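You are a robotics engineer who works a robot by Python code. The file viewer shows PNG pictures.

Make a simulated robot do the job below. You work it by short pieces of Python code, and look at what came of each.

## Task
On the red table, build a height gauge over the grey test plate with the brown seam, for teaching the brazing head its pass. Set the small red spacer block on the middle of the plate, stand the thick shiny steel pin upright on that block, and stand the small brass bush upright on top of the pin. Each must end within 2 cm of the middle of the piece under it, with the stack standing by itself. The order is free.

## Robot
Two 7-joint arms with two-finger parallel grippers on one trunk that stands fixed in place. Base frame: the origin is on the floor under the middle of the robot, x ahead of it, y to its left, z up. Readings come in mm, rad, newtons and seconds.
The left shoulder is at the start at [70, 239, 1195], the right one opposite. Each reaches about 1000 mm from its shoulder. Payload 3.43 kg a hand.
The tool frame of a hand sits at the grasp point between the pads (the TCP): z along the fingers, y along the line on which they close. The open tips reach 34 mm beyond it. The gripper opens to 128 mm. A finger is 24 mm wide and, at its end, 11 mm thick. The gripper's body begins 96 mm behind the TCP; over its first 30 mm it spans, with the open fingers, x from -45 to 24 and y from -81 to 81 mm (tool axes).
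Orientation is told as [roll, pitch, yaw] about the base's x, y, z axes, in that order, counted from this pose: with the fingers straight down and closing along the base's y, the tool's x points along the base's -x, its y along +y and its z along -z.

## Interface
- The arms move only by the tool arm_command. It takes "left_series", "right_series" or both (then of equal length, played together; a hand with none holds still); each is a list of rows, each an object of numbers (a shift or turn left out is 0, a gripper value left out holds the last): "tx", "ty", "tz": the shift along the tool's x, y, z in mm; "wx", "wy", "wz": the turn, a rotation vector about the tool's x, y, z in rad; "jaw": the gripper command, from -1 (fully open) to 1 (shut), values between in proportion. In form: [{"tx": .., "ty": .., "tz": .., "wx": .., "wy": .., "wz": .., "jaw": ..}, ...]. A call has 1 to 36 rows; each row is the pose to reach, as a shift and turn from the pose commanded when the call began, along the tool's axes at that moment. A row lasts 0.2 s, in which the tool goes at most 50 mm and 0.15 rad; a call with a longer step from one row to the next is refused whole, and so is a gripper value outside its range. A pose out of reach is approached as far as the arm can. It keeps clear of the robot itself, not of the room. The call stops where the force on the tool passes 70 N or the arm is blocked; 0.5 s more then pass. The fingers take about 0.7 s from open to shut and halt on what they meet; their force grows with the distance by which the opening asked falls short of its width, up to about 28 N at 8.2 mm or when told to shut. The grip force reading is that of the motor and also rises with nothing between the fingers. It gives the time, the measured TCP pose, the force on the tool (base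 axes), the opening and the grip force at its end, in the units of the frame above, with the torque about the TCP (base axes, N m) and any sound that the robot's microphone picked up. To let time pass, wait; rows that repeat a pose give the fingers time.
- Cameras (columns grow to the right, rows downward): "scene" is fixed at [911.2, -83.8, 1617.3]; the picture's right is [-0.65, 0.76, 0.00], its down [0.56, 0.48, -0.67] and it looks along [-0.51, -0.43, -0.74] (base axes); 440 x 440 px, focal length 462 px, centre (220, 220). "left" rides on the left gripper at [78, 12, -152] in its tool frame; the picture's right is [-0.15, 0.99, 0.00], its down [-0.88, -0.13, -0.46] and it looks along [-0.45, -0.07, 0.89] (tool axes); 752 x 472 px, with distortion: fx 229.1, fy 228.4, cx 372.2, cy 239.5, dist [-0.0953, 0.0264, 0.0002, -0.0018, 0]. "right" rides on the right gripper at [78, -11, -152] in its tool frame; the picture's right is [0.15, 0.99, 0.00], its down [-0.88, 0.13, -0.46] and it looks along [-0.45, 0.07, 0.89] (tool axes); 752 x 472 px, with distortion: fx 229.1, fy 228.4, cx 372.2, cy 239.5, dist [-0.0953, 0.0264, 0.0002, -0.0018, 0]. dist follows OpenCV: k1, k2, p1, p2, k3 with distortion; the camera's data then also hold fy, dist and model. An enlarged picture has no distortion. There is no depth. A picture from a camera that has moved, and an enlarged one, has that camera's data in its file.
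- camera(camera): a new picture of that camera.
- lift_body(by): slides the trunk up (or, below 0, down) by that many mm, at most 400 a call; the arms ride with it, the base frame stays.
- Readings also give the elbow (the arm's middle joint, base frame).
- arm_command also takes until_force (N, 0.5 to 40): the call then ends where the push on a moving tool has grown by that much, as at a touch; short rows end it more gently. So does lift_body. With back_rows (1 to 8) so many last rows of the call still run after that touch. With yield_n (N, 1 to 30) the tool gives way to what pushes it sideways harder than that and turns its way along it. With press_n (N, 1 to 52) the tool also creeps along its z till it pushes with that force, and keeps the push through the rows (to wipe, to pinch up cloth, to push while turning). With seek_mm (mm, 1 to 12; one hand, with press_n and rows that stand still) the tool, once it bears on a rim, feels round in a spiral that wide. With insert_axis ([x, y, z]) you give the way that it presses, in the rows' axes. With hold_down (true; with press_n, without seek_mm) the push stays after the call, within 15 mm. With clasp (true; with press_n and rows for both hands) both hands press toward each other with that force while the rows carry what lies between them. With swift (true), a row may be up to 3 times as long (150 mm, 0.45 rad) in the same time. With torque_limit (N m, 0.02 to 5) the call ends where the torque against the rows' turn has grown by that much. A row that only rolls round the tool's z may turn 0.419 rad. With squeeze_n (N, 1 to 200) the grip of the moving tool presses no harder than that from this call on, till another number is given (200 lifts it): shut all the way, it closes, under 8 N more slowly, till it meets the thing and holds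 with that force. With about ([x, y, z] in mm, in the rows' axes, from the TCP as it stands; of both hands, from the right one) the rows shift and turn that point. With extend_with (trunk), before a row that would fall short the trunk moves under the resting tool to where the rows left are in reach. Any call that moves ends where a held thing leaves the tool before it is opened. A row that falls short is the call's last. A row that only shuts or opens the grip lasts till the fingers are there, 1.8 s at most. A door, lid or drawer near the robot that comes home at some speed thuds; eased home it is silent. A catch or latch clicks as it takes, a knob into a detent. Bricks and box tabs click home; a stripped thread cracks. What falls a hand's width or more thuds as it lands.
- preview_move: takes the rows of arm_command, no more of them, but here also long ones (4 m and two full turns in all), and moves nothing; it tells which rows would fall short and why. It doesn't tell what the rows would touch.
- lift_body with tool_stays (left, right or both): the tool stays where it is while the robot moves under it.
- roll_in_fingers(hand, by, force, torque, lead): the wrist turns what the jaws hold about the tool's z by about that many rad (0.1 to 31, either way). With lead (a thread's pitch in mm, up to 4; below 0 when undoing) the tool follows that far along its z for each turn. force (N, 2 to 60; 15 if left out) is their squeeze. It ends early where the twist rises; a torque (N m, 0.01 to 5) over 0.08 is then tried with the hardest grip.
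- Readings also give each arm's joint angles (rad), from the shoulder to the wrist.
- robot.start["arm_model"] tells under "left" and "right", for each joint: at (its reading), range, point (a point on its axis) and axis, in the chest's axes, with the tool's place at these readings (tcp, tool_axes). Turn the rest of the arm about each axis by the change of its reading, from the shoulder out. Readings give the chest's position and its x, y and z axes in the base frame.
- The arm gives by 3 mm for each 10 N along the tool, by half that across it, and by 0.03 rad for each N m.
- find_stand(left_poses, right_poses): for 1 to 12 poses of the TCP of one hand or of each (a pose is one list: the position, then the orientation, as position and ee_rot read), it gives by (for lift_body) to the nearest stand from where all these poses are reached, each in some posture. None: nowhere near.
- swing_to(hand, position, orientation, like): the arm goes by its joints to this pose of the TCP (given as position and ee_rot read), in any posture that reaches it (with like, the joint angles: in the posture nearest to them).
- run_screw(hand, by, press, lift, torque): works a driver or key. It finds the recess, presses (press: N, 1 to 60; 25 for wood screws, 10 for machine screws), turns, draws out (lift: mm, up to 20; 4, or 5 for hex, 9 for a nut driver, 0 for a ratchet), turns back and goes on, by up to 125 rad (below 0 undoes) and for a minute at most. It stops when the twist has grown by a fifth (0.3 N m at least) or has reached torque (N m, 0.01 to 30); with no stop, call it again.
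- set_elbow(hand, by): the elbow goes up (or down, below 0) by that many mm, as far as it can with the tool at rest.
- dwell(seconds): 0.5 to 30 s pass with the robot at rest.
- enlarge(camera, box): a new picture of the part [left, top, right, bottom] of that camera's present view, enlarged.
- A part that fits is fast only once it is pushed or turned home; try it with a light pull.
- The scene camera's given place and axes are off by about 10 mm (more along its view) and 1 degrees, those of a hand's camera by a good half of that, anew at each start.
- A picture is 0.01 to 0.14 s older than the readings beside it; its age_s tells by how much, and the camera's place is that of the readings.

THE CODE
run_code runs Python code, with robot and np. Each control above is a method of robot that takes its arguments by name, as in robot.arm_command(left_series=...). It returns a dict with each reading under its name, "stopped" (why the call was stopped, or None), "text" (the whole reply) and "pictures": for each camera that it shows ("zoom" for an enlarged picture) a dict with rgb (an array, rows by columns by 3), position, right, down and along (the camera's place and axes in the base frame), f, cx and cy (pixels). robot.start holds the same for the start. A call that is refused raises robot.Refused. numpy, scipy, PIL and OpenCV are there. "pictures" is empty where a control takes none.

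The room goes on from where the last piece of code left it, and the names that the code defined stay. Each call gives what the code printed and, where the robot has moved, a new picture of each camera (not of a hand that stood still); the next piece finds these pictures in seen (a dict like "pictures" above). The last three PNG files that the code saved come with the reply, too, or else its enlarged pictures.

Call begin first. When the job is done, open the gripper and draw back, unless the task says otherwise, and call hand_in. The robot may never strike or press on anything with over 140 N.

Request:
begin()

```text
The code runs in /workdir/runs/start0.
time_s: 0.0
left_position: [567.9, -77.4, 1067.3]
left_ee_rot: [0.002, 0.004, 0.001]
left_force: [-0.2, 0.2, 0.4]
left_moment: [0.01, 0.02, -0.01]
left_width: 128.1
left_finger_force: 0.0
left_joint angles: [1.688, 0.103, -1.429, 1.55, 1.684, -1.724, 1.463]
left_elbow: [497.0, 247.9, 1253.4]
right_position: [323.0, -478.6, 1135.2]
right_ee_rot: [0.002, 0.002, 0.0]
right_force: [1.0, -0.5, -0.1]
right_moment: [0.01, 0.02, -0.01]
right_width: 127.7
right_finger_force: 0.1
right_joint angles: [0.504, 1.957, -0.182, 2.286, 2.053, -1.602, 0.59]
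right_elbow: [20.8, -638.2, 1346.4]
trunk travel left (down, up): [-675.0, 265.0]
chest position: [3.7, -1.5, 1193.6]
chest axes: [[1.0, -0.0004, -0.003], [0.0004, 1.0, 0.0021], [0.003, -0.0021, 1.0]]
at 0 s; pictures: scene, right, left
```

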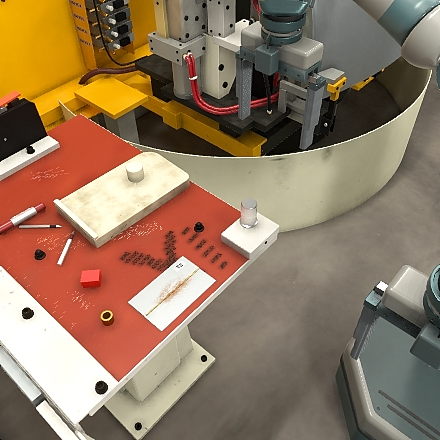

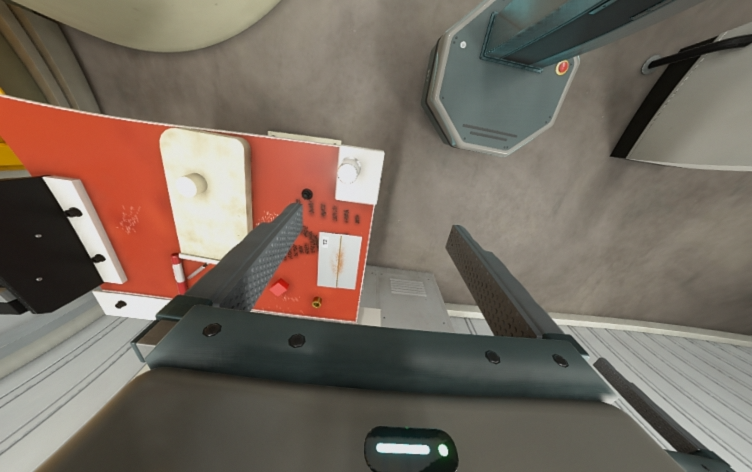

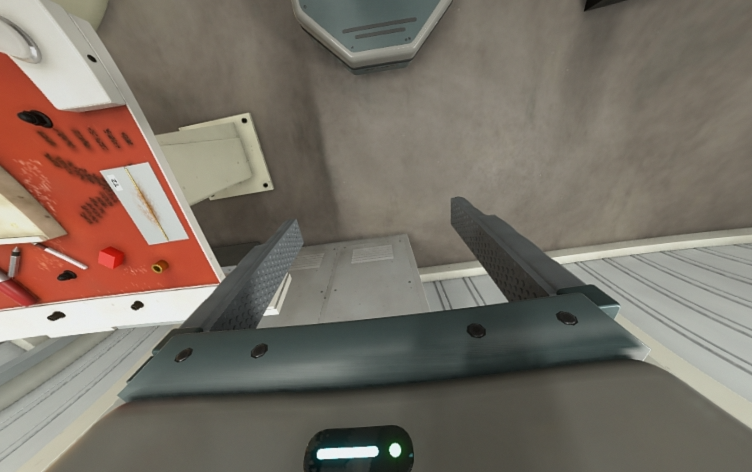

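```python
import numpy as np, cv2
from PIL import Image
print(robot.start.keys())
for k,v in robot.start['pictures'].items():
    print(k,{a:b for a,b in v.items() if a!='rgb'})
print(robot.start['arm_model'])
z1=robot.enlarge(camera='scene',box=[60,230,230,360])
z2=robot.enlarge(camera='scene',box=[200,180,300,280])
z3=robot.enlarge(camera='right',box=[250,130,410,330])
print(z1['text'])
```

```text
dict_keys(['stopped', 'text', 'time_s', 'left_position', 'left_ee_rot', 'left_force', 'left_moment', 'left_width', 'left_finger_force', 'left_joint angles', 'left_elbow', 'right_position', 'right_ee_rot', 'right_force', 'right_moment', 'right_width', 'right_finger_force', 'right_joint angles', 'right_elbow', 'trunk travel left (down, up)', 'chest position', 'chest axes', 'pictures', 'arm_model'])
scene {'position': array([ 911.2,  -83.8, 1617.3]), 'right': array([-0.6454,  0.7638,  0.    ]), 'down': array([ 0.5645,  0.477 , -0.6736]), 'along': array([-0.5145, -0.4348, -0.7391]), 'f': 462.5, 'cx': 220.0, 'cy': 220.0, 'age_s': 0.073}
right {'position': array([ 244.7, -490.7, 1287.7]), 'right': array([-0.1458,  0.9893,  0.0026]), 'down': array([0.8812, 0.1287, 0.4549]), 'along': array([ 0.4496,  0.0687, -0.8906]), 'f': 229.1, 'cx': 372.2, 'cy': 239.5, 'fy': 228.4, 'dist': array([-0.0953,  0.0264,  0.0002, -0.0018,  0.    ]), 'model': 'radial', 'age_s': 0.042}
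left {'position': array([ 489.7,  -65.9, 1219.1]), 'right': array([0.1462, 0.9893, 0.0025]), 'down': array([ 0.8812, -0.1314,  0.454 ]), 'along': array([ 0.4495, -0.0642, -0.891 ]), 'f': 229.1, 'cx': 372.2, 'cy': 239.5, 'fy': 228.4, 'dist': array([-0.0953,  0.0264,  0.0002, -0.0018,  0.    ]), 'model': 'radial', 'age_s': 0.052}
{'left': {'at': [1.68843, 0.10385, -1.42908, 1.54968, 1.68442, -1.72508, 1.46311], 'range': [[-1.15192, 2.96706], [-0.40143, 2.56563], [-2.56563, 2.56563], [0.03491, 2.51327], [-2.86234, 2.86234], [-2.00713, 2.00713], [-3.00197, 3.00197]], 'point': [[66.4, 165.8, 0.2], [66.4, 242.0, 0.1], [193.3, 255.3, 15.4], [492.1, 254.3, 56.3], [535.7, 152.6, 77.0], [559.9, -72.1, 113.0], [560.1, -72.3, 58.0]], 'axis': [[0.0, -1.0, 0.0021], [-0.1204, 0.0021, 0.9927], [-0.9874, -0.1038, -0.1195], [0.1337, -0.1425, -0.9807], [-0.1057, 0.9819, -0.1571], [-0.9942, -0.1077, -0.0044], [-0.0047, 0.0031, 1.0]], 'slides': [False, False, False, False, False, False, False], 'tcp': [561.0, -72.9, -123.0], 'tool_axes': [[-1.0, -0.0002, -0.0047], [-0.0002, 1.0, -0.0031], [0.0047, -0.0031, -1.0]]}, 'right': {'at': [0.50492, 1.95704, -0.18151, 2.28638, 2.05268, -1.60204, 0.59027], 'range': [[-1.15192, 2.96706], [-0.40143, 2.56563], [-2.56563, 2.56563], [0.03491, 2.51327], [-2.86234, 2.86234], [-2.00713, 2.00713], [-3.00197, 3.00197]], 'point': [[66.4, -160.8, 0.9], [66.4, -236.9, 1.1], [42.8, -355.9, 43.6], [18.6, -635.7, 153.8], [123.6, -600.0, 172.7], [313.6, -472.6, 180.4], [313.9, -472.8, 125.4]], 'axis': [[0.0, -1.0, 0.0021], [-0.8737, -0.001, -0.4864], [-0.1833, -0.9256, 0.3311], [-0.2854, 0.3724, 0.8831], [0.8302, 0.5564, 0.0336], [0.5566, -0.8308, 0.0054], [0.0051, -0.0031, -1.0]], 'slides': [False, False, False, False, False, False, False], 'tcp': [314.8, -473.3, -55.6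], 'tool_axes': [[-1.0, -0.0001, -0.0051], [0.0, 1.0, -0.0031], [0.0051, -0.0031, -1.0]]}}
2.59 times; it has an f, cx and cy of its own
at 0 s; pictures: 002_zoom.png, 003_zoom.png, 004_zoom.png
```

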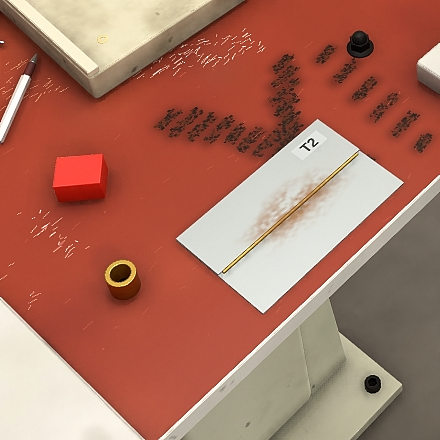

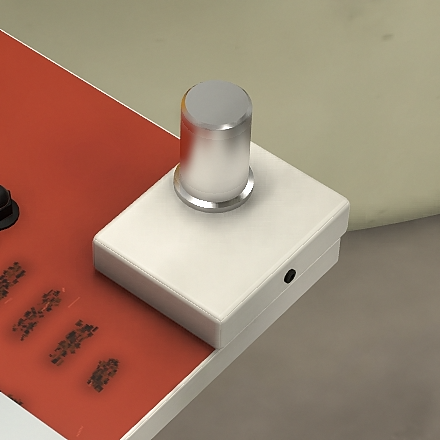

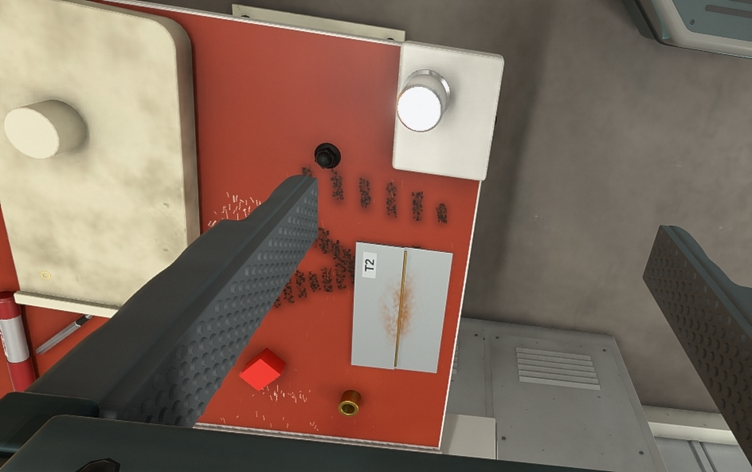

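```python
from scipy.spatial.transform import Rotation as Rot
def ray(p,u,v):
    if 'dist' in p and p.get('dist') is not None and np.any(np.array(p['dist'])!=0):
        K=np.array([[p['f'],0,p['cx']],[0,p.get('fy',p['f']),p['cy']],[0,0,1]])
        x,y=cv2.undistortPointsIter(np.array([[[u,v]]],float),K,np.array(p['dist'],float),None,None,(3,100,1e-9))[0,0]
    else:
        x=(u-p['cx'])/p['f']; y=(v-p['cy'])/p.get('fy',p['f'])
    d=np.array(p['along'])+x*np.array(p['right'])+y*np.array(p['down'])
    return np.array(p['position'],float),d/np.linalg.norm(d)
def proj(p,X):
    X=np.array(X,float)-p['position']
    c=np.array([X@p['right'],X@p['down'],X@p['along']])
    if 'dist' in p and p.get('dist') is not None:
        K=np.array([[p['f'],0,p['cx']],[0,p.get('fy',p['f']),p['cy']],[0,0,1]])
        return cv2.projectPoints(c[None],np.zeros(3),np.zeros(3),K,np.array(p['dist'],float))[0][0,0]
    return np.array([p['cx']+p['f']*c[0]/c[2],p['cy']+p.get('fy',p['f'])*c[1]/c[2]])
def tri(*obs):
    A=np.zeros((3,3));b=np.zeros(3);rs=[]
    for p,u,v in obs:
        o,d=ray(p,u,v);M=np.eye(3)-np.outer(d,d);A+=M;b+=M@o;rs.append((o,M))
    X=np.linalg.solve(A,b)
    return X.round(1),[round(float(np.linalg.norm(M@(X-o))),1) for o,M in rs]
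def onz(p,u,v,z):
    o,d=ray(p,u,v);return (o+d*(z-o[2])/d[2]).round(1)
P1=z1['pictures']['zoom'];P2=z2['pictures']['zoom'];P3=z3['pictures']['zoom']
print({a:b for a,b in P3.items() if a!='rgb'})
S=robot.start['pictures']
print('pin top',tri((P2,216,105),(P3,420,108)))
print('bush top',tri((P1,121,272),(P3,349,407),(S['left'],156,268)))
print('block top',tri((P1,79,170),(P3,260,373),(S['left'],106,259)))
print('plate c1',tri((P1,319,119),(P3,356,242),(S['left'],101,170)))
print('plate c2',tri((P1,404,182),(P3,452,253),(S['left'],147,162)))
print('plate c3',tri((P1,262,313),(P3,438,373),(S['left'],188,238)))
print('plate c4',tri((P1,176,239),(P3,351,365),(S['left'],149,244)))
z4=robot.enlarge(camera='left',box=[0,0,240,300])
z5=robot.enlarge(camera='scene',box=[0,130,220,330])
z6=robot.enlarge(camera='right',box=[320,140,390,210])
```

```text
{'position': array([ 244.7, -490.7, 1287.7]), 'right': array([-0.1458,  0.9893,  0.0026]), 'down': array([0.8812, 0.1287, 0.4549]), 'along': array([ 0.4496,  0.0687, -0.8906]), 'f': 516.8, 'cx': 475.8, 'cy': 259.0, 'age_s': 0.042}
pin top (array([ 322.3, -510.7,  879.7]), [11.4, 11.4])
bush top (array([ 690.3, -569.2,  824.3]), [10.6, 5.3, 6.4])
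block top (array([ 651. , -667.6,  826.4]), [11.2, 7.0, 5.2])
plate c1 (array([ 480.1, -567.8,  808.3]), [13.5, 10.6, 4.5])
plate c2 (array([ 481.2, -470.9,  806.3]), [14.0, 8.6, 7.0])
plate c3 (array([ 639.7, -471.4,  806.8]), [11.1, 5.0, 7.7])
plate c4 (array([ 639. , -569.9,  808.5]), [11.8, 7.9, 5.8])
at 0 s; pictures: 005_zoom.png, 006_zoom.png, 007_zoom.png
```

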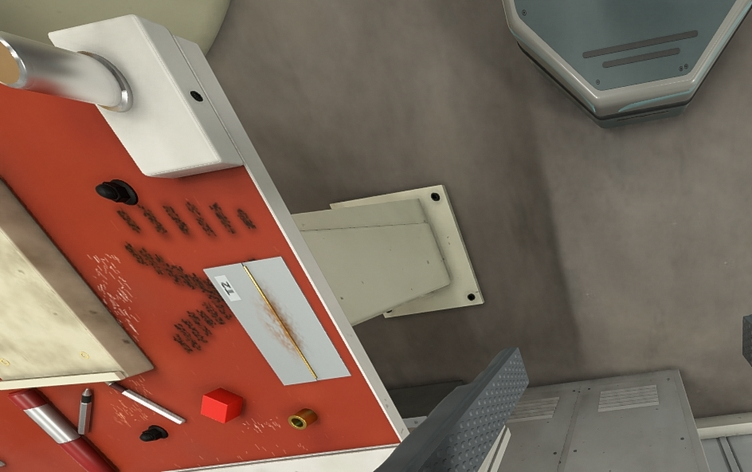

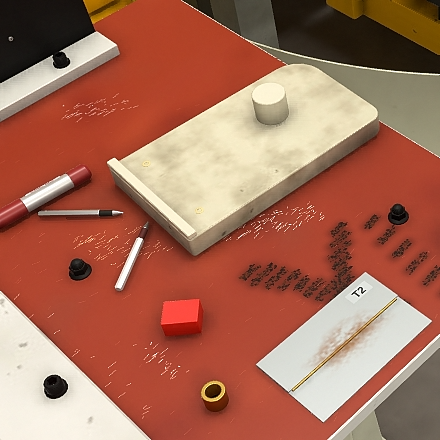

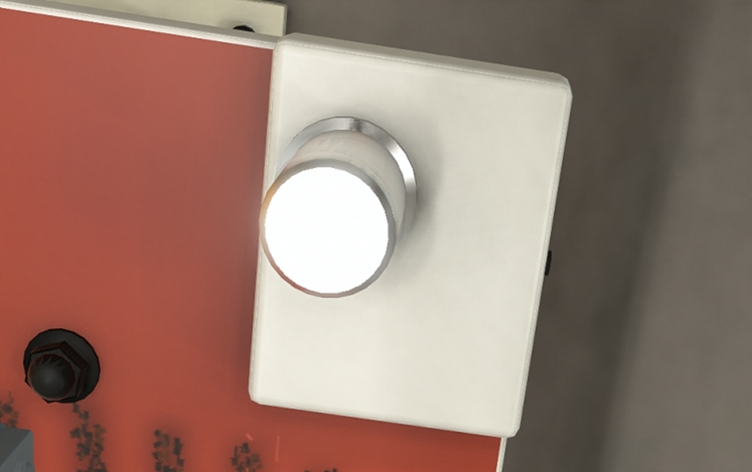

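```python
R0=np.diag([-1.,1,-1])
def Rof(rpy): return Rot.from_euler('xyz',rpy).as_matrix()@R0
def rpy_of(R): return Rot.from_matrix(R@R0.T).as_euler('xyz')
st={'last':robot.start}
def upd(r):
    if 'right_position' in r or 'left_position' in r:
        d=dict(st['last']); d.update(r); st['last']=d
    return r
def pose(h): 
    r=st['last']; return np.array(r[h+'_position'],float),Rof(r[h+'_ee_rot'])
def rows_to(h,p,R=None,jaw=None,step=35,rstep=0.12,n=None,hold=0):
    p0,Rc=pose(h)
    if R is None: R=Rc
    d=Rc.T@(np.array(p,float)-p0); w=Rot.from_matrix(Rc.T@R).as_rotvec()
    if n is None: n=max(1,int(np.ceil(max(np.linalg.norm(d)/step,np.linalg.norm(w)/rstep))))
    rows=[]
    for i in list(range(1,n+1))+[n]*hold:
        s=i/n
        row=dict(zip(['tx','ty','tz','wx','wy','wz'],[float(a) for a in np.r_[d*s,w*s]]))
        if jaw is not None: row['jaw']=float(jaw)
        rows.append(row)
    return rows
def show(r,h):
    print('t',r['time_s'],'stopped',r['stopped'],'pos',r[h+'_position'],'rot',r[h+'_ee_rot'],'F',r[h+'_force'],'M',r[h+'_moment'],'w',r[h+'_width'],'ff',r[h+'_finger_force'])
    for l in r['text'].split('\n'):
        if 'sound' in l.lower() or 'heard' in l.lower() or 'short' in l.lower(): print('  >>',l)
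def go(h,p,R=None,jaw=None,step=35,rstep=0.12,n=None,hold=0,**kw):
    rows=rows_to(h,p,R,jaw,step,rstep,n,hold)
    r=upd(robot.arm_command(**{h+'_series':rows},**kw)); show(r,h); return r
def prev(h,p,R=None,**kw):
    r=robot.preview_move(**{h+'_series':rows_to(h,p,R,**kw)}); print(r['text']); return r
def cam(c): return robot.camera(camera=c)['pictures'][c]
def zoom(c,X,half=40,p=None):
    p=p or cam(c); u,v=proj(p,X)
    H,W=p['rgb'].shape[:2]; hx=half*W/H
    box=[int(max(0,u-hx)),int(max(0,v-half)),int(min(W,u+hx)),int(min(H,v+half))]
    return robot.enlarge(camera=c,box=box)['pictures']['zoom']
RD=Rof([0,0,0])
prev('right',[330,-510,1020],RD)
r=go('right',[330,-510,1020],RD)
print(r['text'])
A1=zoom('right',[322,-511,860],50)
```

```text
every row is in reach
t 2.1 stopped None pos [329.4, -508.6, 1018.7] rot [0.0, 0.0, 0.0] F [0.3, 0.5, 0.1] M [-0.01, 0.0, 0.0] w 127.7 ff 0.1
time_s: 2.1
left_position: [567.7, -76.9, 1067.3]
left_ee_rot: [0.002, 0.004, 0.001]
left_force: [-0.3, -0.6, 0.5]
left_moment: [-0.01, -0.02, 0.01]
left_width: 128.1
left_finger_force: 0.1
left_joint angles: [1.688, 0.103, -1.429, 1.55, 1.686, -1.726, 1.463]
left_elbow: [495.1, 256.5, 1251.5]
right_position: [329.4, -508.6, 1018.7]
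right_ee_rot: [0.0, 0.0, 0.0]
right_force: [0.3, 0.5, 0.1]
right_moment: [-0.01, 0.0, 0.0]
right_width: 127.7
right_finger_force: 0.1
right_joint angles: [0.572, 1.913, -0.6, 2.325, 1.778, -1.374, 0.543]
right_elbow: [24.8, -646.9, 1317.7]
right joints allow a turn about the tool's z of: [2.967, -3.491]
trunk travel left (down, up): [-675.0, 265.0]
chest position: [3.7, -1.6, 1193.6]
chest axes: [[1.0, 0.0, -0.003], [0.0, 1.0, 0.0021], [0.003, -0.0021, 1.0]]
at 2 s; pictures: scene, right, 011_zoom.png
```

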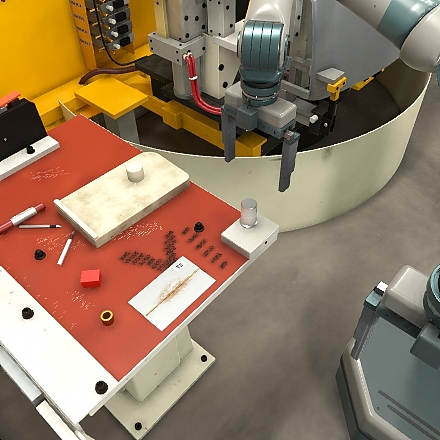

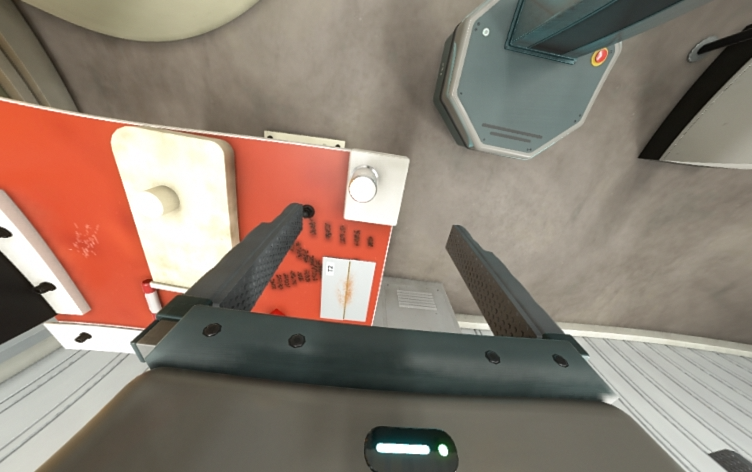

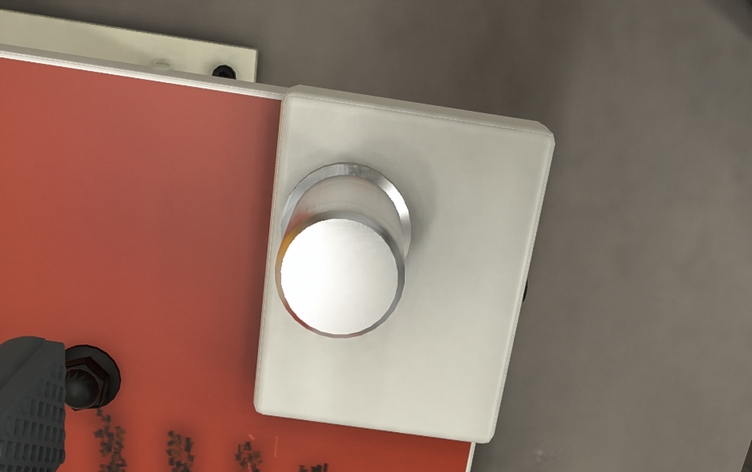

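```python
V1=cam('right')
go('right',[480,-600,1020],RD)
V2=cam('right')
A2=zoom('right',[322,-511,860],50,V2)
B2=zoom('right',[560,-520,805],60,V2)
```

```text
t 4.0 stopped None pos [478.0, -600.8, 1021.2] rot [0.002, 0.0, 0.0] F [-0.5, -0.1, -0.1] M [0.03, 0.02, 0.02] w 127.7 ff 0.1
at 4 s; pictures: scene, right, 016_zoom.png, 017_zoom.png
```

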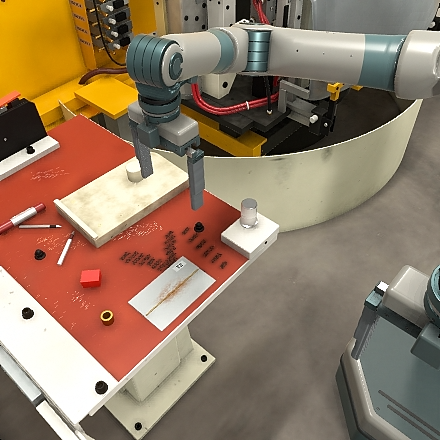

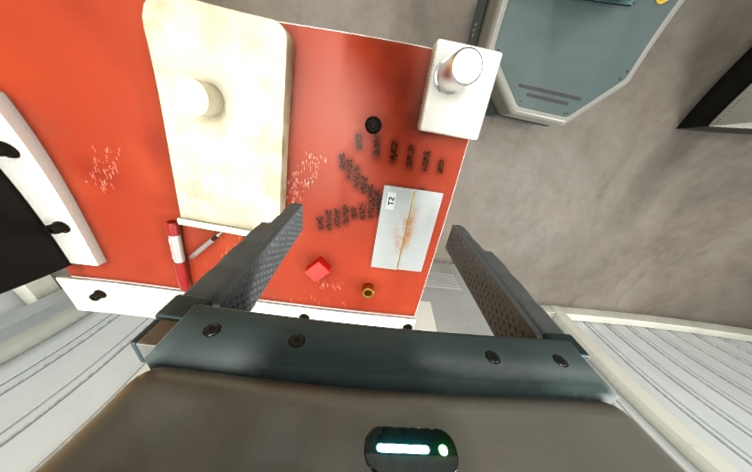

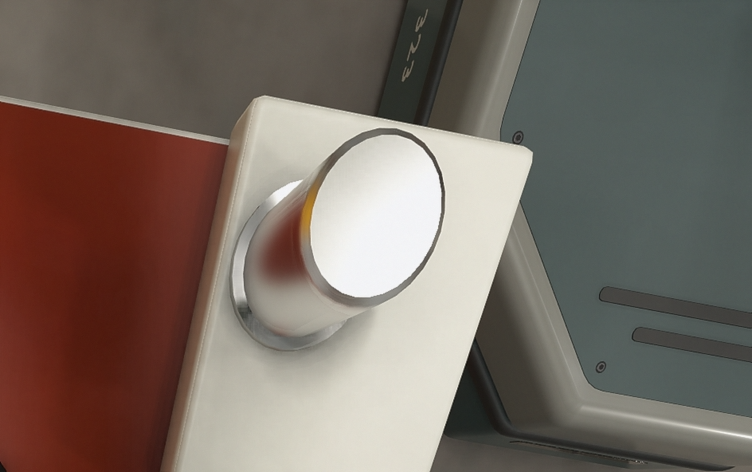

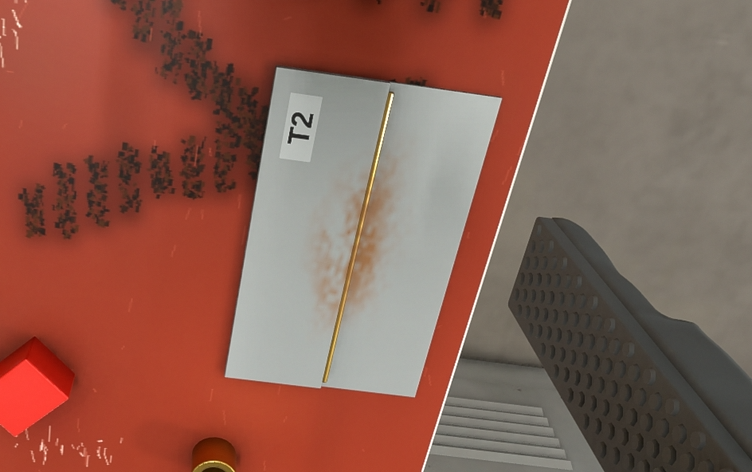

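```python
C2=zoom('right',[665,-620,815],40,V2)
go('right',[640,-600,960],RD)
V3=cam('right')
B3=zoom('right',[560,-520,805],90,V3)
C3=zoom('right',[665,-620,815],60,V3)
```

```text
t 5.6 stopped None pos [639.9, -597.7, 961.3] rot [-0.001, 0.002, 0.002] F [-0.2, -0.4, 0.3] M [-0.01, -0.01, 0.0] w 127.7 ff 0.0
at 6 s; pictures: scene, right, 019_zoom.png, 022_zoom.png, 023_zoom.png
```

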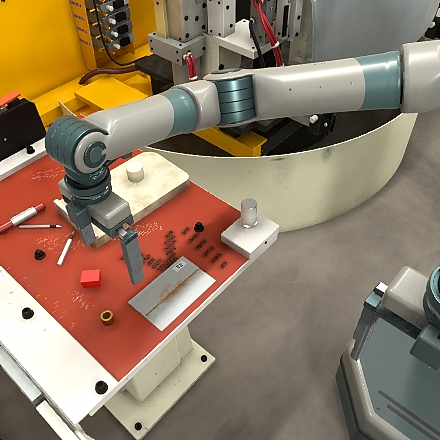

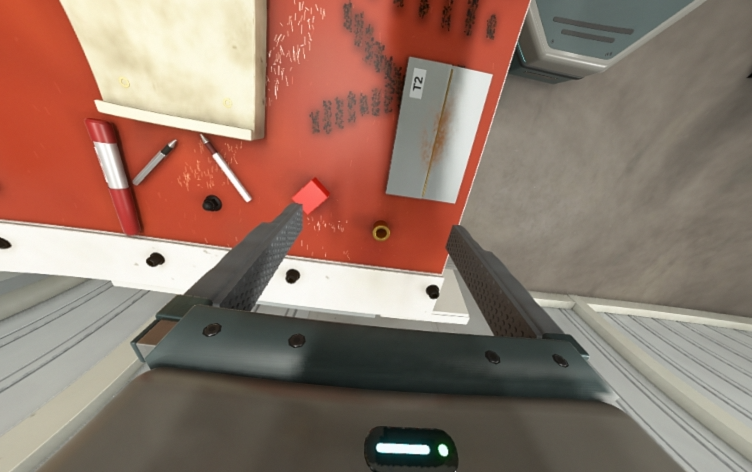

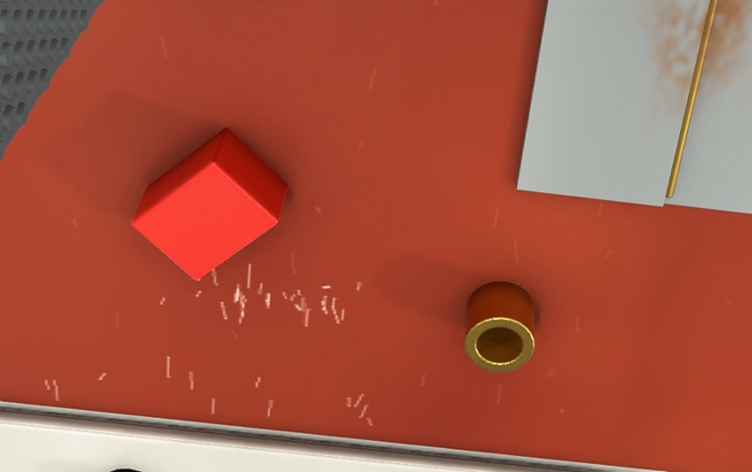

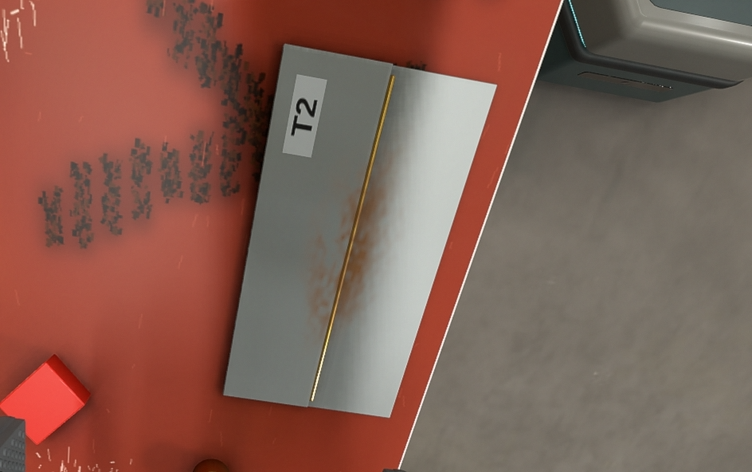

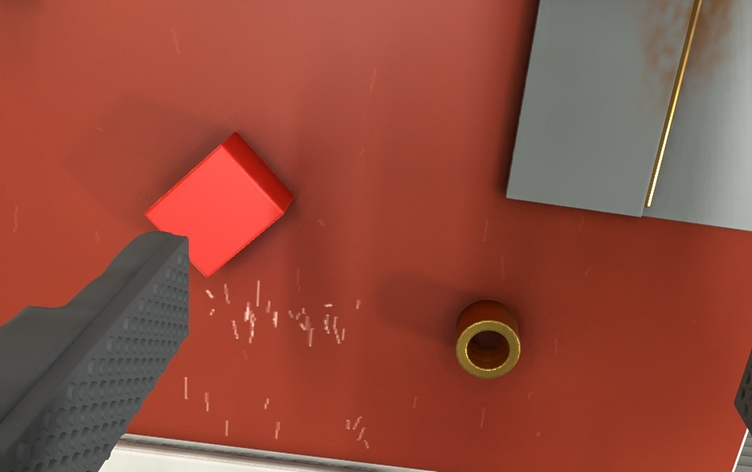

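```python
print('pin top',tri((A1,340,276),(A2,377,215)),tri((P3,420,108),(A2,377,215)))
for nm,a,b,c in [('c1',(276,67),(284,44),(356,242)),('c2',(502,98),(497,85),(452,253)),('c3',(415,397),(390,418),(438,373)),('c4',(225,377),(223,396),(351,365)),('bead a',(392,93),(392,76),(406,250)),('bead b',(325,382),(313,401),(395,367))]:
    print(nm,tri((B2,*a),(B3,*b)),tri((B2,*a),(B3,*b),(P3,*c)))
print('bush top',tri((C2,499.5,344.5),(C3,488,349)))
for nm,a,b in [('t1',(214,162),(222,146)),('t2',(279,221),(283,212)),('t3',(196,280),(207,277)),('t4',(132,222),(145,214)),('b1',(227,127),(235,131)),('b2',(288,186),(294,198))]:
    print(nm,tri((C2,*a),(C3,*b)))
```

```text
pin top (array([ 324.8, -520.6,  892.8]), [0.2, 0.2]) (array([ 324.8, -520.3,  892.1]), [0.4, 0.4])
c1 (array([ 484.7, -578.9,  808.7]), [0.4, 0.4]) (array([ 484.8, -578.6,  808.3]), [0.1, 0.8, 0.7])
c2 (array([ 484.1, -479. ,  806.6]), [0.6, 0.6]) (array([ 484.1, -479.1,  806.7]), [0.6, 0.6, 0.0])
c3 (array([ 643.6, -478.3,  807.2]), [0.5, 0.5]) (array([ 645.4, -476.4,  803.6]), [0.8, 1.1, 0.9])
c4 (array([ 644.6, -577.9,  808.8]), [0.5, 0.5]) (array([ 645.3, -577.6,  807.5]), [0.4, 0.7, 0.4])
bead a (array([ 488.5, -527.7,  808.4]), [0.8, 0.8]) (array([ 488.3, -527. ,  806.1]), [1.0, 1.0, 0.5])
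bead b (array([ 639.6, -526.7,  809.8]), [0.2, 0.2]) (array([ 640. , -526.4,  808.7]), [0.3, 0.2, 0.2])
bush top (array([ 695.4, -576.6,  827.4]), [0.4, 0.4])
t1 (array([ 635.7, -674.9,  827.4]), [0.2, 0.2])
t2 (array([ 654.6, -653.5,  828.4]), [0.4, 0.4])
t3 (array([ 681.8, -678.7,  828.7]), [0.1, 0.1])
t4 (array([ 662.6, -700.2,  827.3]), [0.2, 0.2])
b1 (array([ 634.8, -675. ,  807.8]), [0.3, 0.3])
b2 (array([ 656. , -653.7,  806.4]), [0.1, 0.1])
at 6 s; pictures: none, as the robot has not moved
```

```python
print('pin top edges',onz(A1,276,275,890),onz(A1,405,274,890),onz(A1,340,337,890))
print('block white corners', tri((A1,257,410),(A2,160,472)), tri((A1,290,88),(A2,257,99)),tri((A1,553,135),(A2,531,152)))
for z in (830,835,840,845):
    print(z,onz(A1,346,162,z),onz(A1,411,230,z),onz(A1,281,230,z),onz(A2,231,275,z),onz(A2,287,350,z))
print('bush',onz(C3,456,349,827.4),onz(C3,520.5,349,827.4),onz(C3,467,349,827.4),onz(C3,509,349,827.4))
a=robot.enlarge(camera='scene',box=[125,275,185,335])
b=robot.enlarge(camera='scene',box=[220,190,280,250])
c=robot.enlarge(camera='right',box=[400,175,460,213])
```

```text
pin top edges [ 327.9 -537.8  890. ] [ 322.5 -503.   890. ] [ 342.8 -518.3  890. ]
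block white corners (array([ 387.1, -546.7,  838.7]), [4.4, 4.4]) (array([ 286.6, -543.3,  825.9]), [0.0, 0.0]) (array([ 287.7, -460.7,  830. ]), [0.2, 0.2])
830 [ 305.2 -523.3  830. ] [ 323.2 -499.7  830. ] [ 329.3 -541.5  830. ] [ 329.  -540.2  830. ] [ 345.2 -517.2  830. ]
835 [ 304.4 -523.3  835. ] [ 322.2 -500.   835. ] [ 328.2 -541.1  835. ] [ 330.  -541.2  835. ] [ 346.  -518.5  835. ]
840 [ 303.6 -523.2  840. ] [ 321.1 -500.3  840. ] [ 327.  -540.8  840. ] [ 331.  -542.3  840. ] [ 346.8 -519.9  840. ]
845 [ 302.9 -523.2  845. ] [ 320.1 -500.6  845. ] [ 325.9 -540.5  845. ] [ 332.  -543.3  845. ] [ 347.5 -521.3  845. ]
bush [ 697.1 -588.5  827.4] [ 693.6 -565.2  827.4] [ 696.5 -584.6  827.4] [ 694.2 -569.4  827.4]
at 6 s; pictures: 025_zoom.png, 026_zoom.png, 027_zoom.png
```

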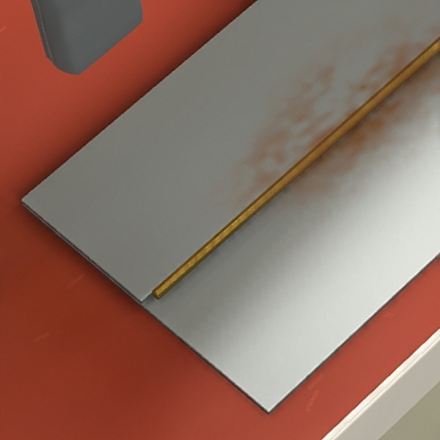

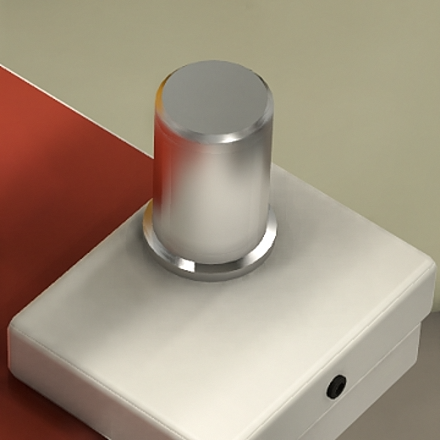

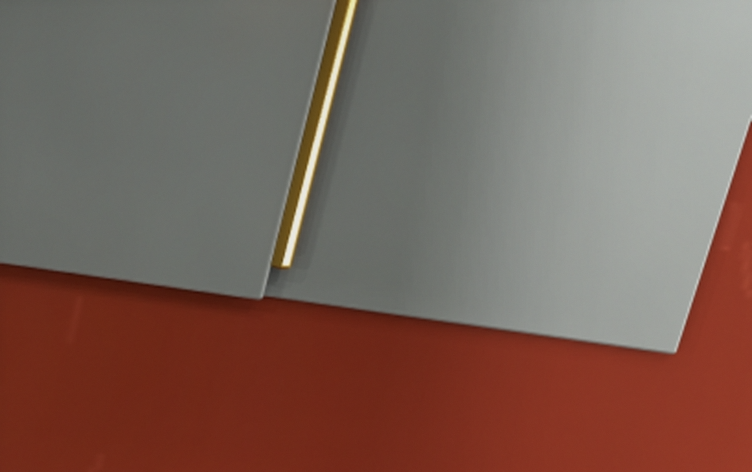

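```python
RB=Rof([0,0,np.radians(-42)])
prev('right',[658.7,-676.8,840],RB)
go('right',[658.7,-676.8,920],RB,jaw=-0.1)
V4=cam('right')
C4=zoom('right',[658.7,-676.8,825],45,V4)
D4=zoom('right',[680,-560,815],70,V4)
```

```text
every row is in reach
t 8.2 stopped None pos [659.1, -679.4, 920.3] rot [-0.001, 0.001, -0.733] F [0.1, -0.3, 0.4] M [0.01, 0.01, 0.03] w 70.2 ff 0.1
at 8 s; pictures: scene, right, 031_zoom.png, 032_zoom.png
```

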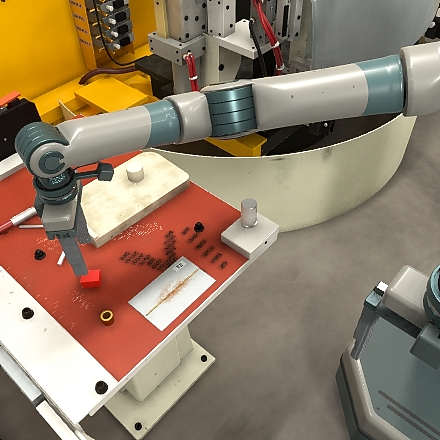

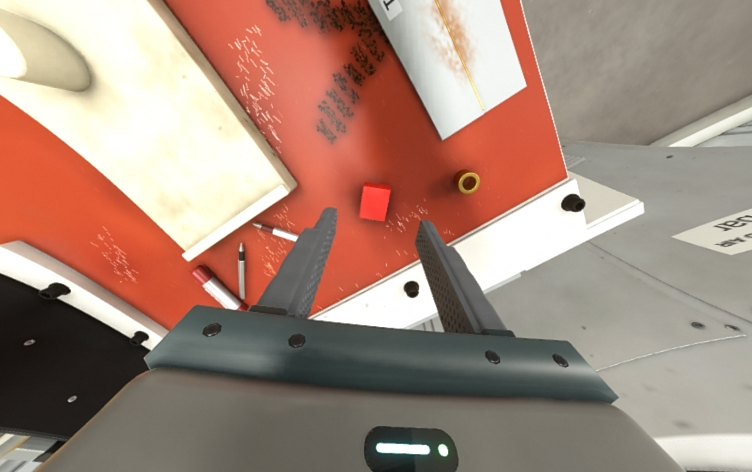

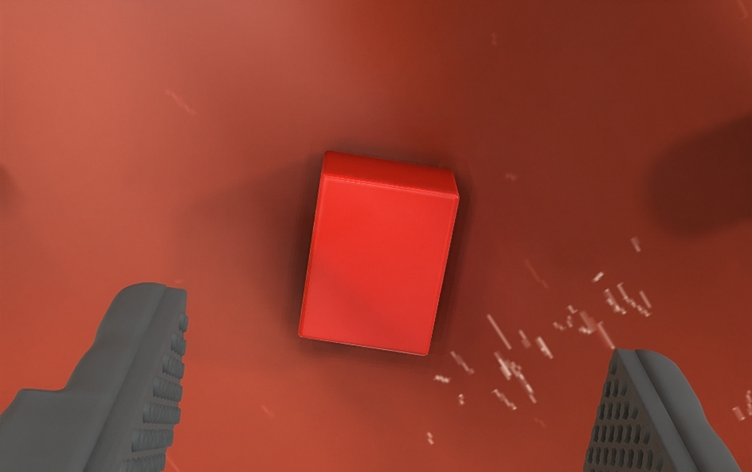

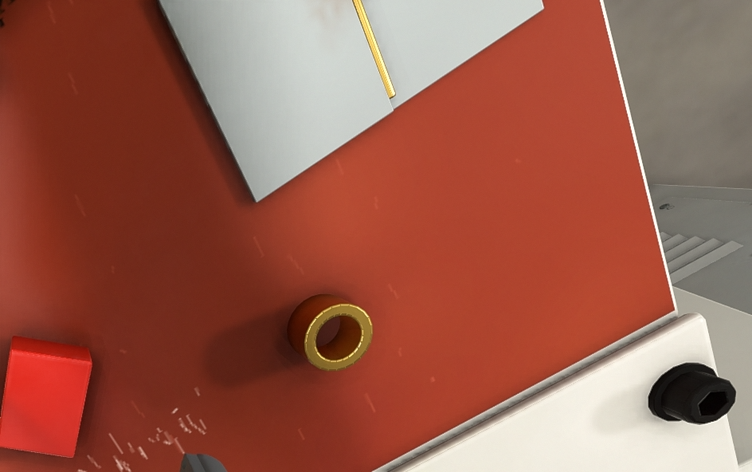

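```python
for nm,a in [('t1',(321,175)),('t2',(459,196)),('t3',(429,355)),('t4',(298,337))]:
    print(nm,onz(C4,*a,828))
print('bush',onz(D4,338,337,827.4),'c4',onz(D4,256,202,808.5),'c3',onz(D4,544,9,807))
p,R=pose('right')
for s in (-1,1):
    for x in (12,0,-12):
        print(s,x,proj(C4,p+R@[x,s*35.1,34]).round(1))
# fingertip inner corners
for uv in [(187,291),(615,349)]:
    o,d=ray(C4,*uv); ot=R.T@(o-p); dt=R.T@d
    print((ot+dt*(34-ot[2])/dt[2]).round(1))
go('right',[658.7,-676.8,920],Rof([0,0,np.radians(-90)]))
V5=cam('right')
C5=zoom('right',[658.7,-676.8,825],45,V5)
D5=zoom('right',[670,-560,815],80,V5)
```

```text
t1 [ 639.1 -678.2  828. ]
t2 [ 658.9 -656.3  828. ]
t3 [ 686.2 -680.9  828. ]
t4 [ 666.3 -703.1  828. ]
bush [ 698.9 -579.6  827.4] c4 [ 647.3 -580.9  808.5] c3 [ 646.9 -481.5  807. ]
-1 12 [169.8 263.1]
-1 0 [164.7 330.1]
-1 -12 [159.9 393.6]
1 12 [583.2 322. ]
1 0 [567.3 385.9]
1 -12 [552.2 446.6]
[  7.6 -31.9  34. ]
[ 8.  41.6 34. ]
t 10.0 stopped None pos [659.2, -676.7, 920.4] rot [-0.002, 0.0, -1.577] F [-0.3, -0.2, 0.5] M [0.02, 0.01, 0.0] w 70.2 ff 0.1
at 10 s; pictures: scene, right, 036_zoom.png, 037_zoom.png
```

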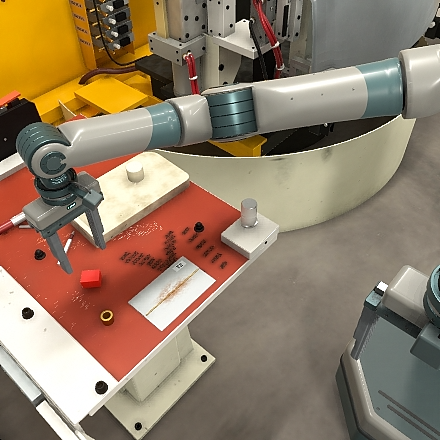

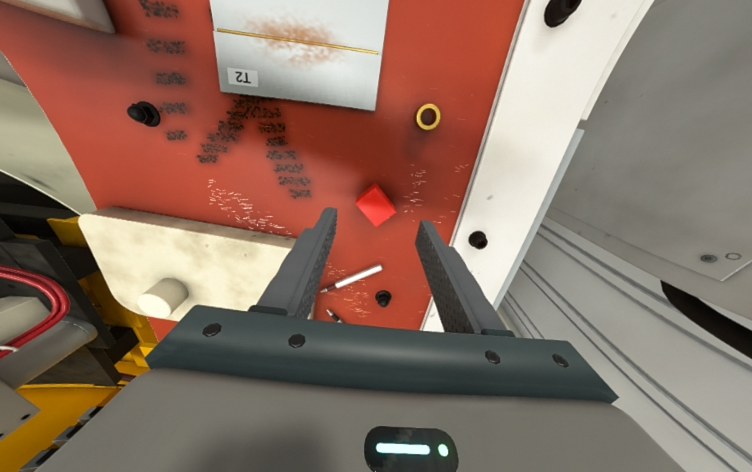

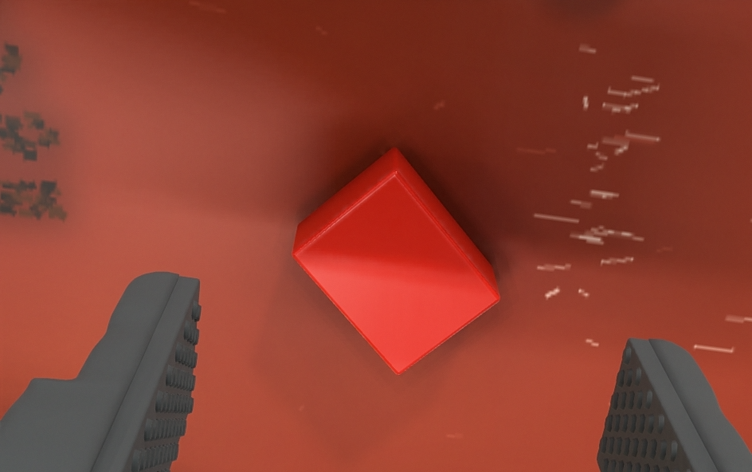

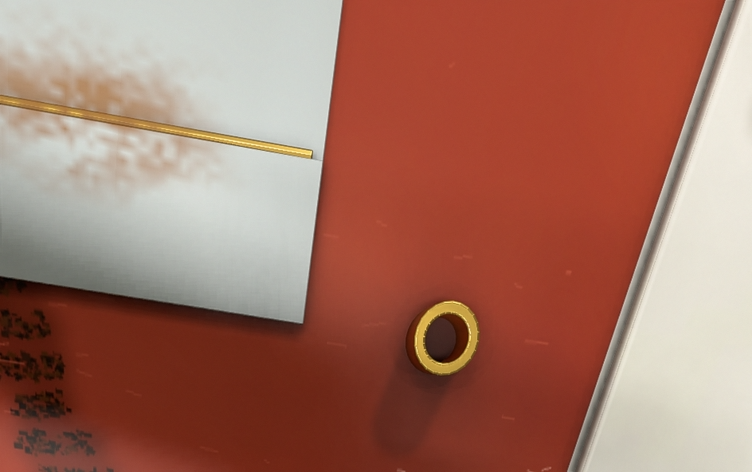

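```python
from scipy.optimize import least_squares
obs={
'pin':[(A1,340,276),(A2,377,215),(P3,420,108)],
'c1':[(B2,276,67),(B3,284,44),(P3,356,242)],
'c2':[(B2,502,98),(B3,497,85),(P3,452,253)],
'c3':[(B2,415,397),(B3,390,418),(P3,438,373),(D4,544,9)],
'c4':[(B2,225,377),(B3,223,396),(P3,351,365),(D4,256,202),(D5,303,324),(C2,517,189),(C3,506,197)],
'beadb':[(B2,325,382),(B3,313,401),(D4,392,96),(D5,312,154),(C2,670,196),(C3,650,206)],
'lap':[(D4,393,111),(D5,322,161),(C2,663,206),(C3,640,216)],
'bush':[(C2,499.5,344.5),(C3,488,349),(D4,338,337),(D5,446,338)],
't1':[(C2,214,162),(C3,222,146),(C4,321,175),(C5,293,254)],
't2':[(C2,279,221),(C3,283,212),(C4,459,196),(C5,396,171)],
't3':[(C2,196,280),(C3,207,277),(C4,429,355),(C5,501,297)],
't4':[(C2,132,222),(C3,145,214),(C4,298,337),(C5,399,375)],
'b2':[(C2,288,186),(C3,294,198),(C4,454,171),(C5,395,148)],
}
def corr(p,c):
    M=np.c_[p['right'],p['down'],p['along']]
    q=dict(p); q['position']=p['position']+M@c[:3]
    M2=M@Rot.from_rotvec(c[3:6]).as_matrix()
    q['right'],q['down'],q['along']=M2.T
    return q
names=list(obs)
x0=np.r_[np.zeros(6),np.concatenate([tri(*obs[n])[0] for n in names])]
def res(x):
    out=[]
    for i,n in enumerate(names):
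        X=x[6+3*i:9+3*i]
        for p,u,v in obs[n]:
            o,d=ray(corr(p,x[:6]),u,v); out+=list(np.cross(X-o,d)/0.4)
    return np.r_[out,x[:3]/4,x[3:6]/0.01]
s=least_squares(res,x0); CC=s.x[:6]; print(CC.round(4),np.sqrt(np.mean(s.fun**2))*0.4)
PT={n:s.x[6+3*i:9+3*i] for i,n in enumerate(names)}
for n in names: print(n,PT[n].round(1))
blk=np.mean([PT[k] for k in('t1','t2','t3','t4')],0); plate=np.mean([PT[k] for k in('c1','c2','c3','c4')],0)
print(blk,plate)
for uv in [(187,291),(615,349)]:
    o,d=ray(corr(C4,CC),*uv); ot=R.T@(o-p); dt=R.T@d
    print((ot+dt*(34-ot[2])/dt[2]).round(1))
```

```text
[-3.3715 -0.0152 -0.758   0.0057 -0.0071 -0.0042] 0.20910432890222352
pin [ 323.6 -526.6  893.1]
c1 [ 483.2 -585.4  808.7]
c2 [ 482.5 -485.9  806.4]
c3 [ 643.1 -483.4  803.5]
c4 [ 643.1 -584.4  807.9]
beadb [ 638.6 -532.9  807.4]
lap [ 642.5 -534.9  807.7]
bush [ 695.6 -582.6  824.5]
t1 [ 635.3 -681.7  825.8]
t2 [ 654.9 -660.1  825.9]
t3 [ 682.2 -685.   826.3]
t4 [ 662.6 -707.   825.4]
b2 [ 654.8 -659.9  806. ]
[ 658.74780791 -683.43987373  825.85584856] [ 562.95974339 -534.78189374  806.62332176]
[  8. -37.  34.]
[ 8.7 36.6 34. ]
at 10 s; pictures: none, as the robot has not moved
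```

```python
e=(PT['t2']-PT['t1']+PT['t3']-PT['t4'])/2; l=(PT['t4']-PT['t1']+PT['t3']-PT['t2'])/2
print(np.degrees(np.arctan2(e[1],e[0]))-90,np.degrees(np.arctan2(l[1],l[0])),np.linalg.norm(e),np.linalg.norm(l))
RB=Rof([0,0,np.radians(-42.4)])
go('right',[658.7,-683.4,900],RB,jaw=0.1)
go('right',[658.7,-683.4,853],RB,step=20)
r=go('right',[658.7,-683.4,833],RB,step=1.5,until_force=2.5)
print(r['text'])
```

```text
-41.87101909504414 -42.63079738620003 29.291603413052687 37.14550781648333
t 11.9 stopped None pos [659.9, -683.9, 900.2] rot [0.003, -0.006, -0.732] F [-0.4, 0.0, -0.3] M [-0.01, 0.01, -0.01] w 58.2 ff 0.0
t 13.2 stopped None pos [658.0, -682.7, 853.4] rot [0.001, -0.001, -0.741] F [0.2, 1.2, 0.6] M [0.01, -0.02, 0.0] w 58.2 ff 0.1
t 16.3 stopped None pos [658.0, -683.5, 832.0] rot [-0.001, -0.001, -0.741] F [0.3, 0.0, 1.1] M [-0.03, 0.08, -0.05] w 58.2 ff 0.1
time_s: 16.3
left_position: [567.9, -76.3, 1066.5]
left_ee_rot: [0.002, 0.004, 0.001]
left_force: [-0.1, 0.2, -0.5]
left_moment: [0.0, 0.0, 0.0]
left_width: 128.1
left_finger_force: 0.1
left_joint angles: [1.688, 0.105, -1.429, 1.557, 1.684, -1.724, 1.468]
left_elbow: [493.6, 251.1, 1250.6]
right_position: [658.0, -683.5, 832.0]
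right_ee_rot: [-0.001, -0.001, -0.741]
right_force: [0.3, 0.0, 1.1]
right_moment: [-0.03, 0.08, -0.05]
right_width: 58.2
right_finger_force: 0.1
right_joint angles: [1.108, 0.883, -0.831, 0.698, 1.105, -1.573, 0.447]
right_elbow: [337.5, -556.1, 1087.3]
right joints allow a turn about the tool's z of: [2.618, -3.316]
trunk travel left (down, up): [-675.0, 265.0]
chest position: [6.5, -2.6, 1195.6]
chest axes: [[1.0, 0.0, -0.0044], [0.0, 1.0, 0.0022], [0.0044, -0.0022, 1.0]]
at 16 s; pictures: scene, right
```

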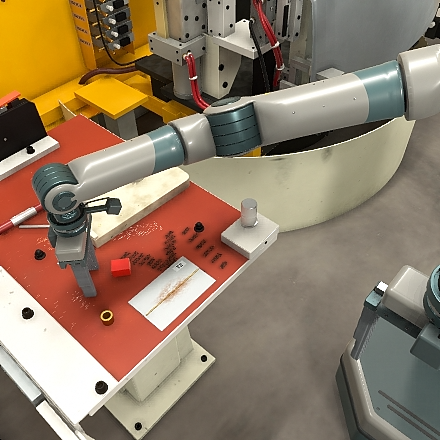

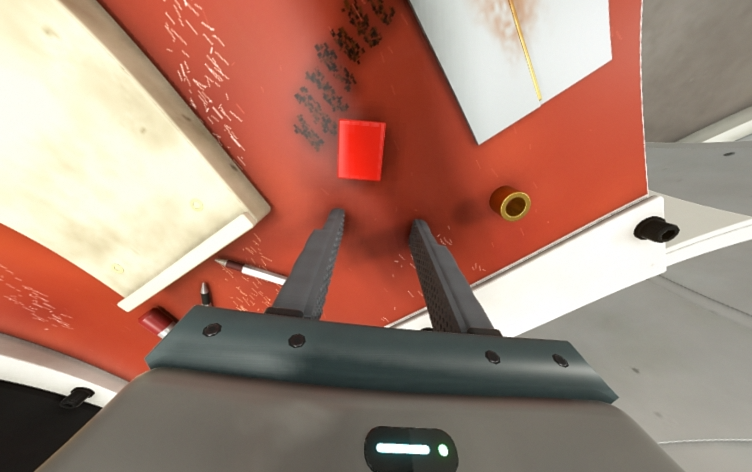

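```python
V6=cam('right')
C6=robot.enlarge(camera='right',box=[280,100,470,250])['pictures']['zoom']
S6=robot.enlarge(camera='scene',box=[60,235,160,335])['pictures']['zoom']
r=upd(robot.dwell(seconds=1)); show(r,'right')
go('right',[658,-683.5,900],RB,step=20)
V7=cam('right')
C7=zoom('right',[615,-645,820],50,V7)
```

```text
t 17.3 stopped None pos [658.0, -683.4, 832.0] rot [-0.001, -0.001, -0.741] F [-0.2, 0.3, 3.2] M [0.02, 0.0, -0.03] w 58.2 ff 0.0
t 18.5 stopped None pos [658.5, -683.8, 898.1] rot [0.001, -0.002, -0.741] F [-1.4, 0.3, -0.4] M [0.0, -0.03, -0.03] w 58.2 ff 0.1
at 18 s; pictures: scene, right, 044_zoom.png, 045_zoom.png, 049_zoom.png
```

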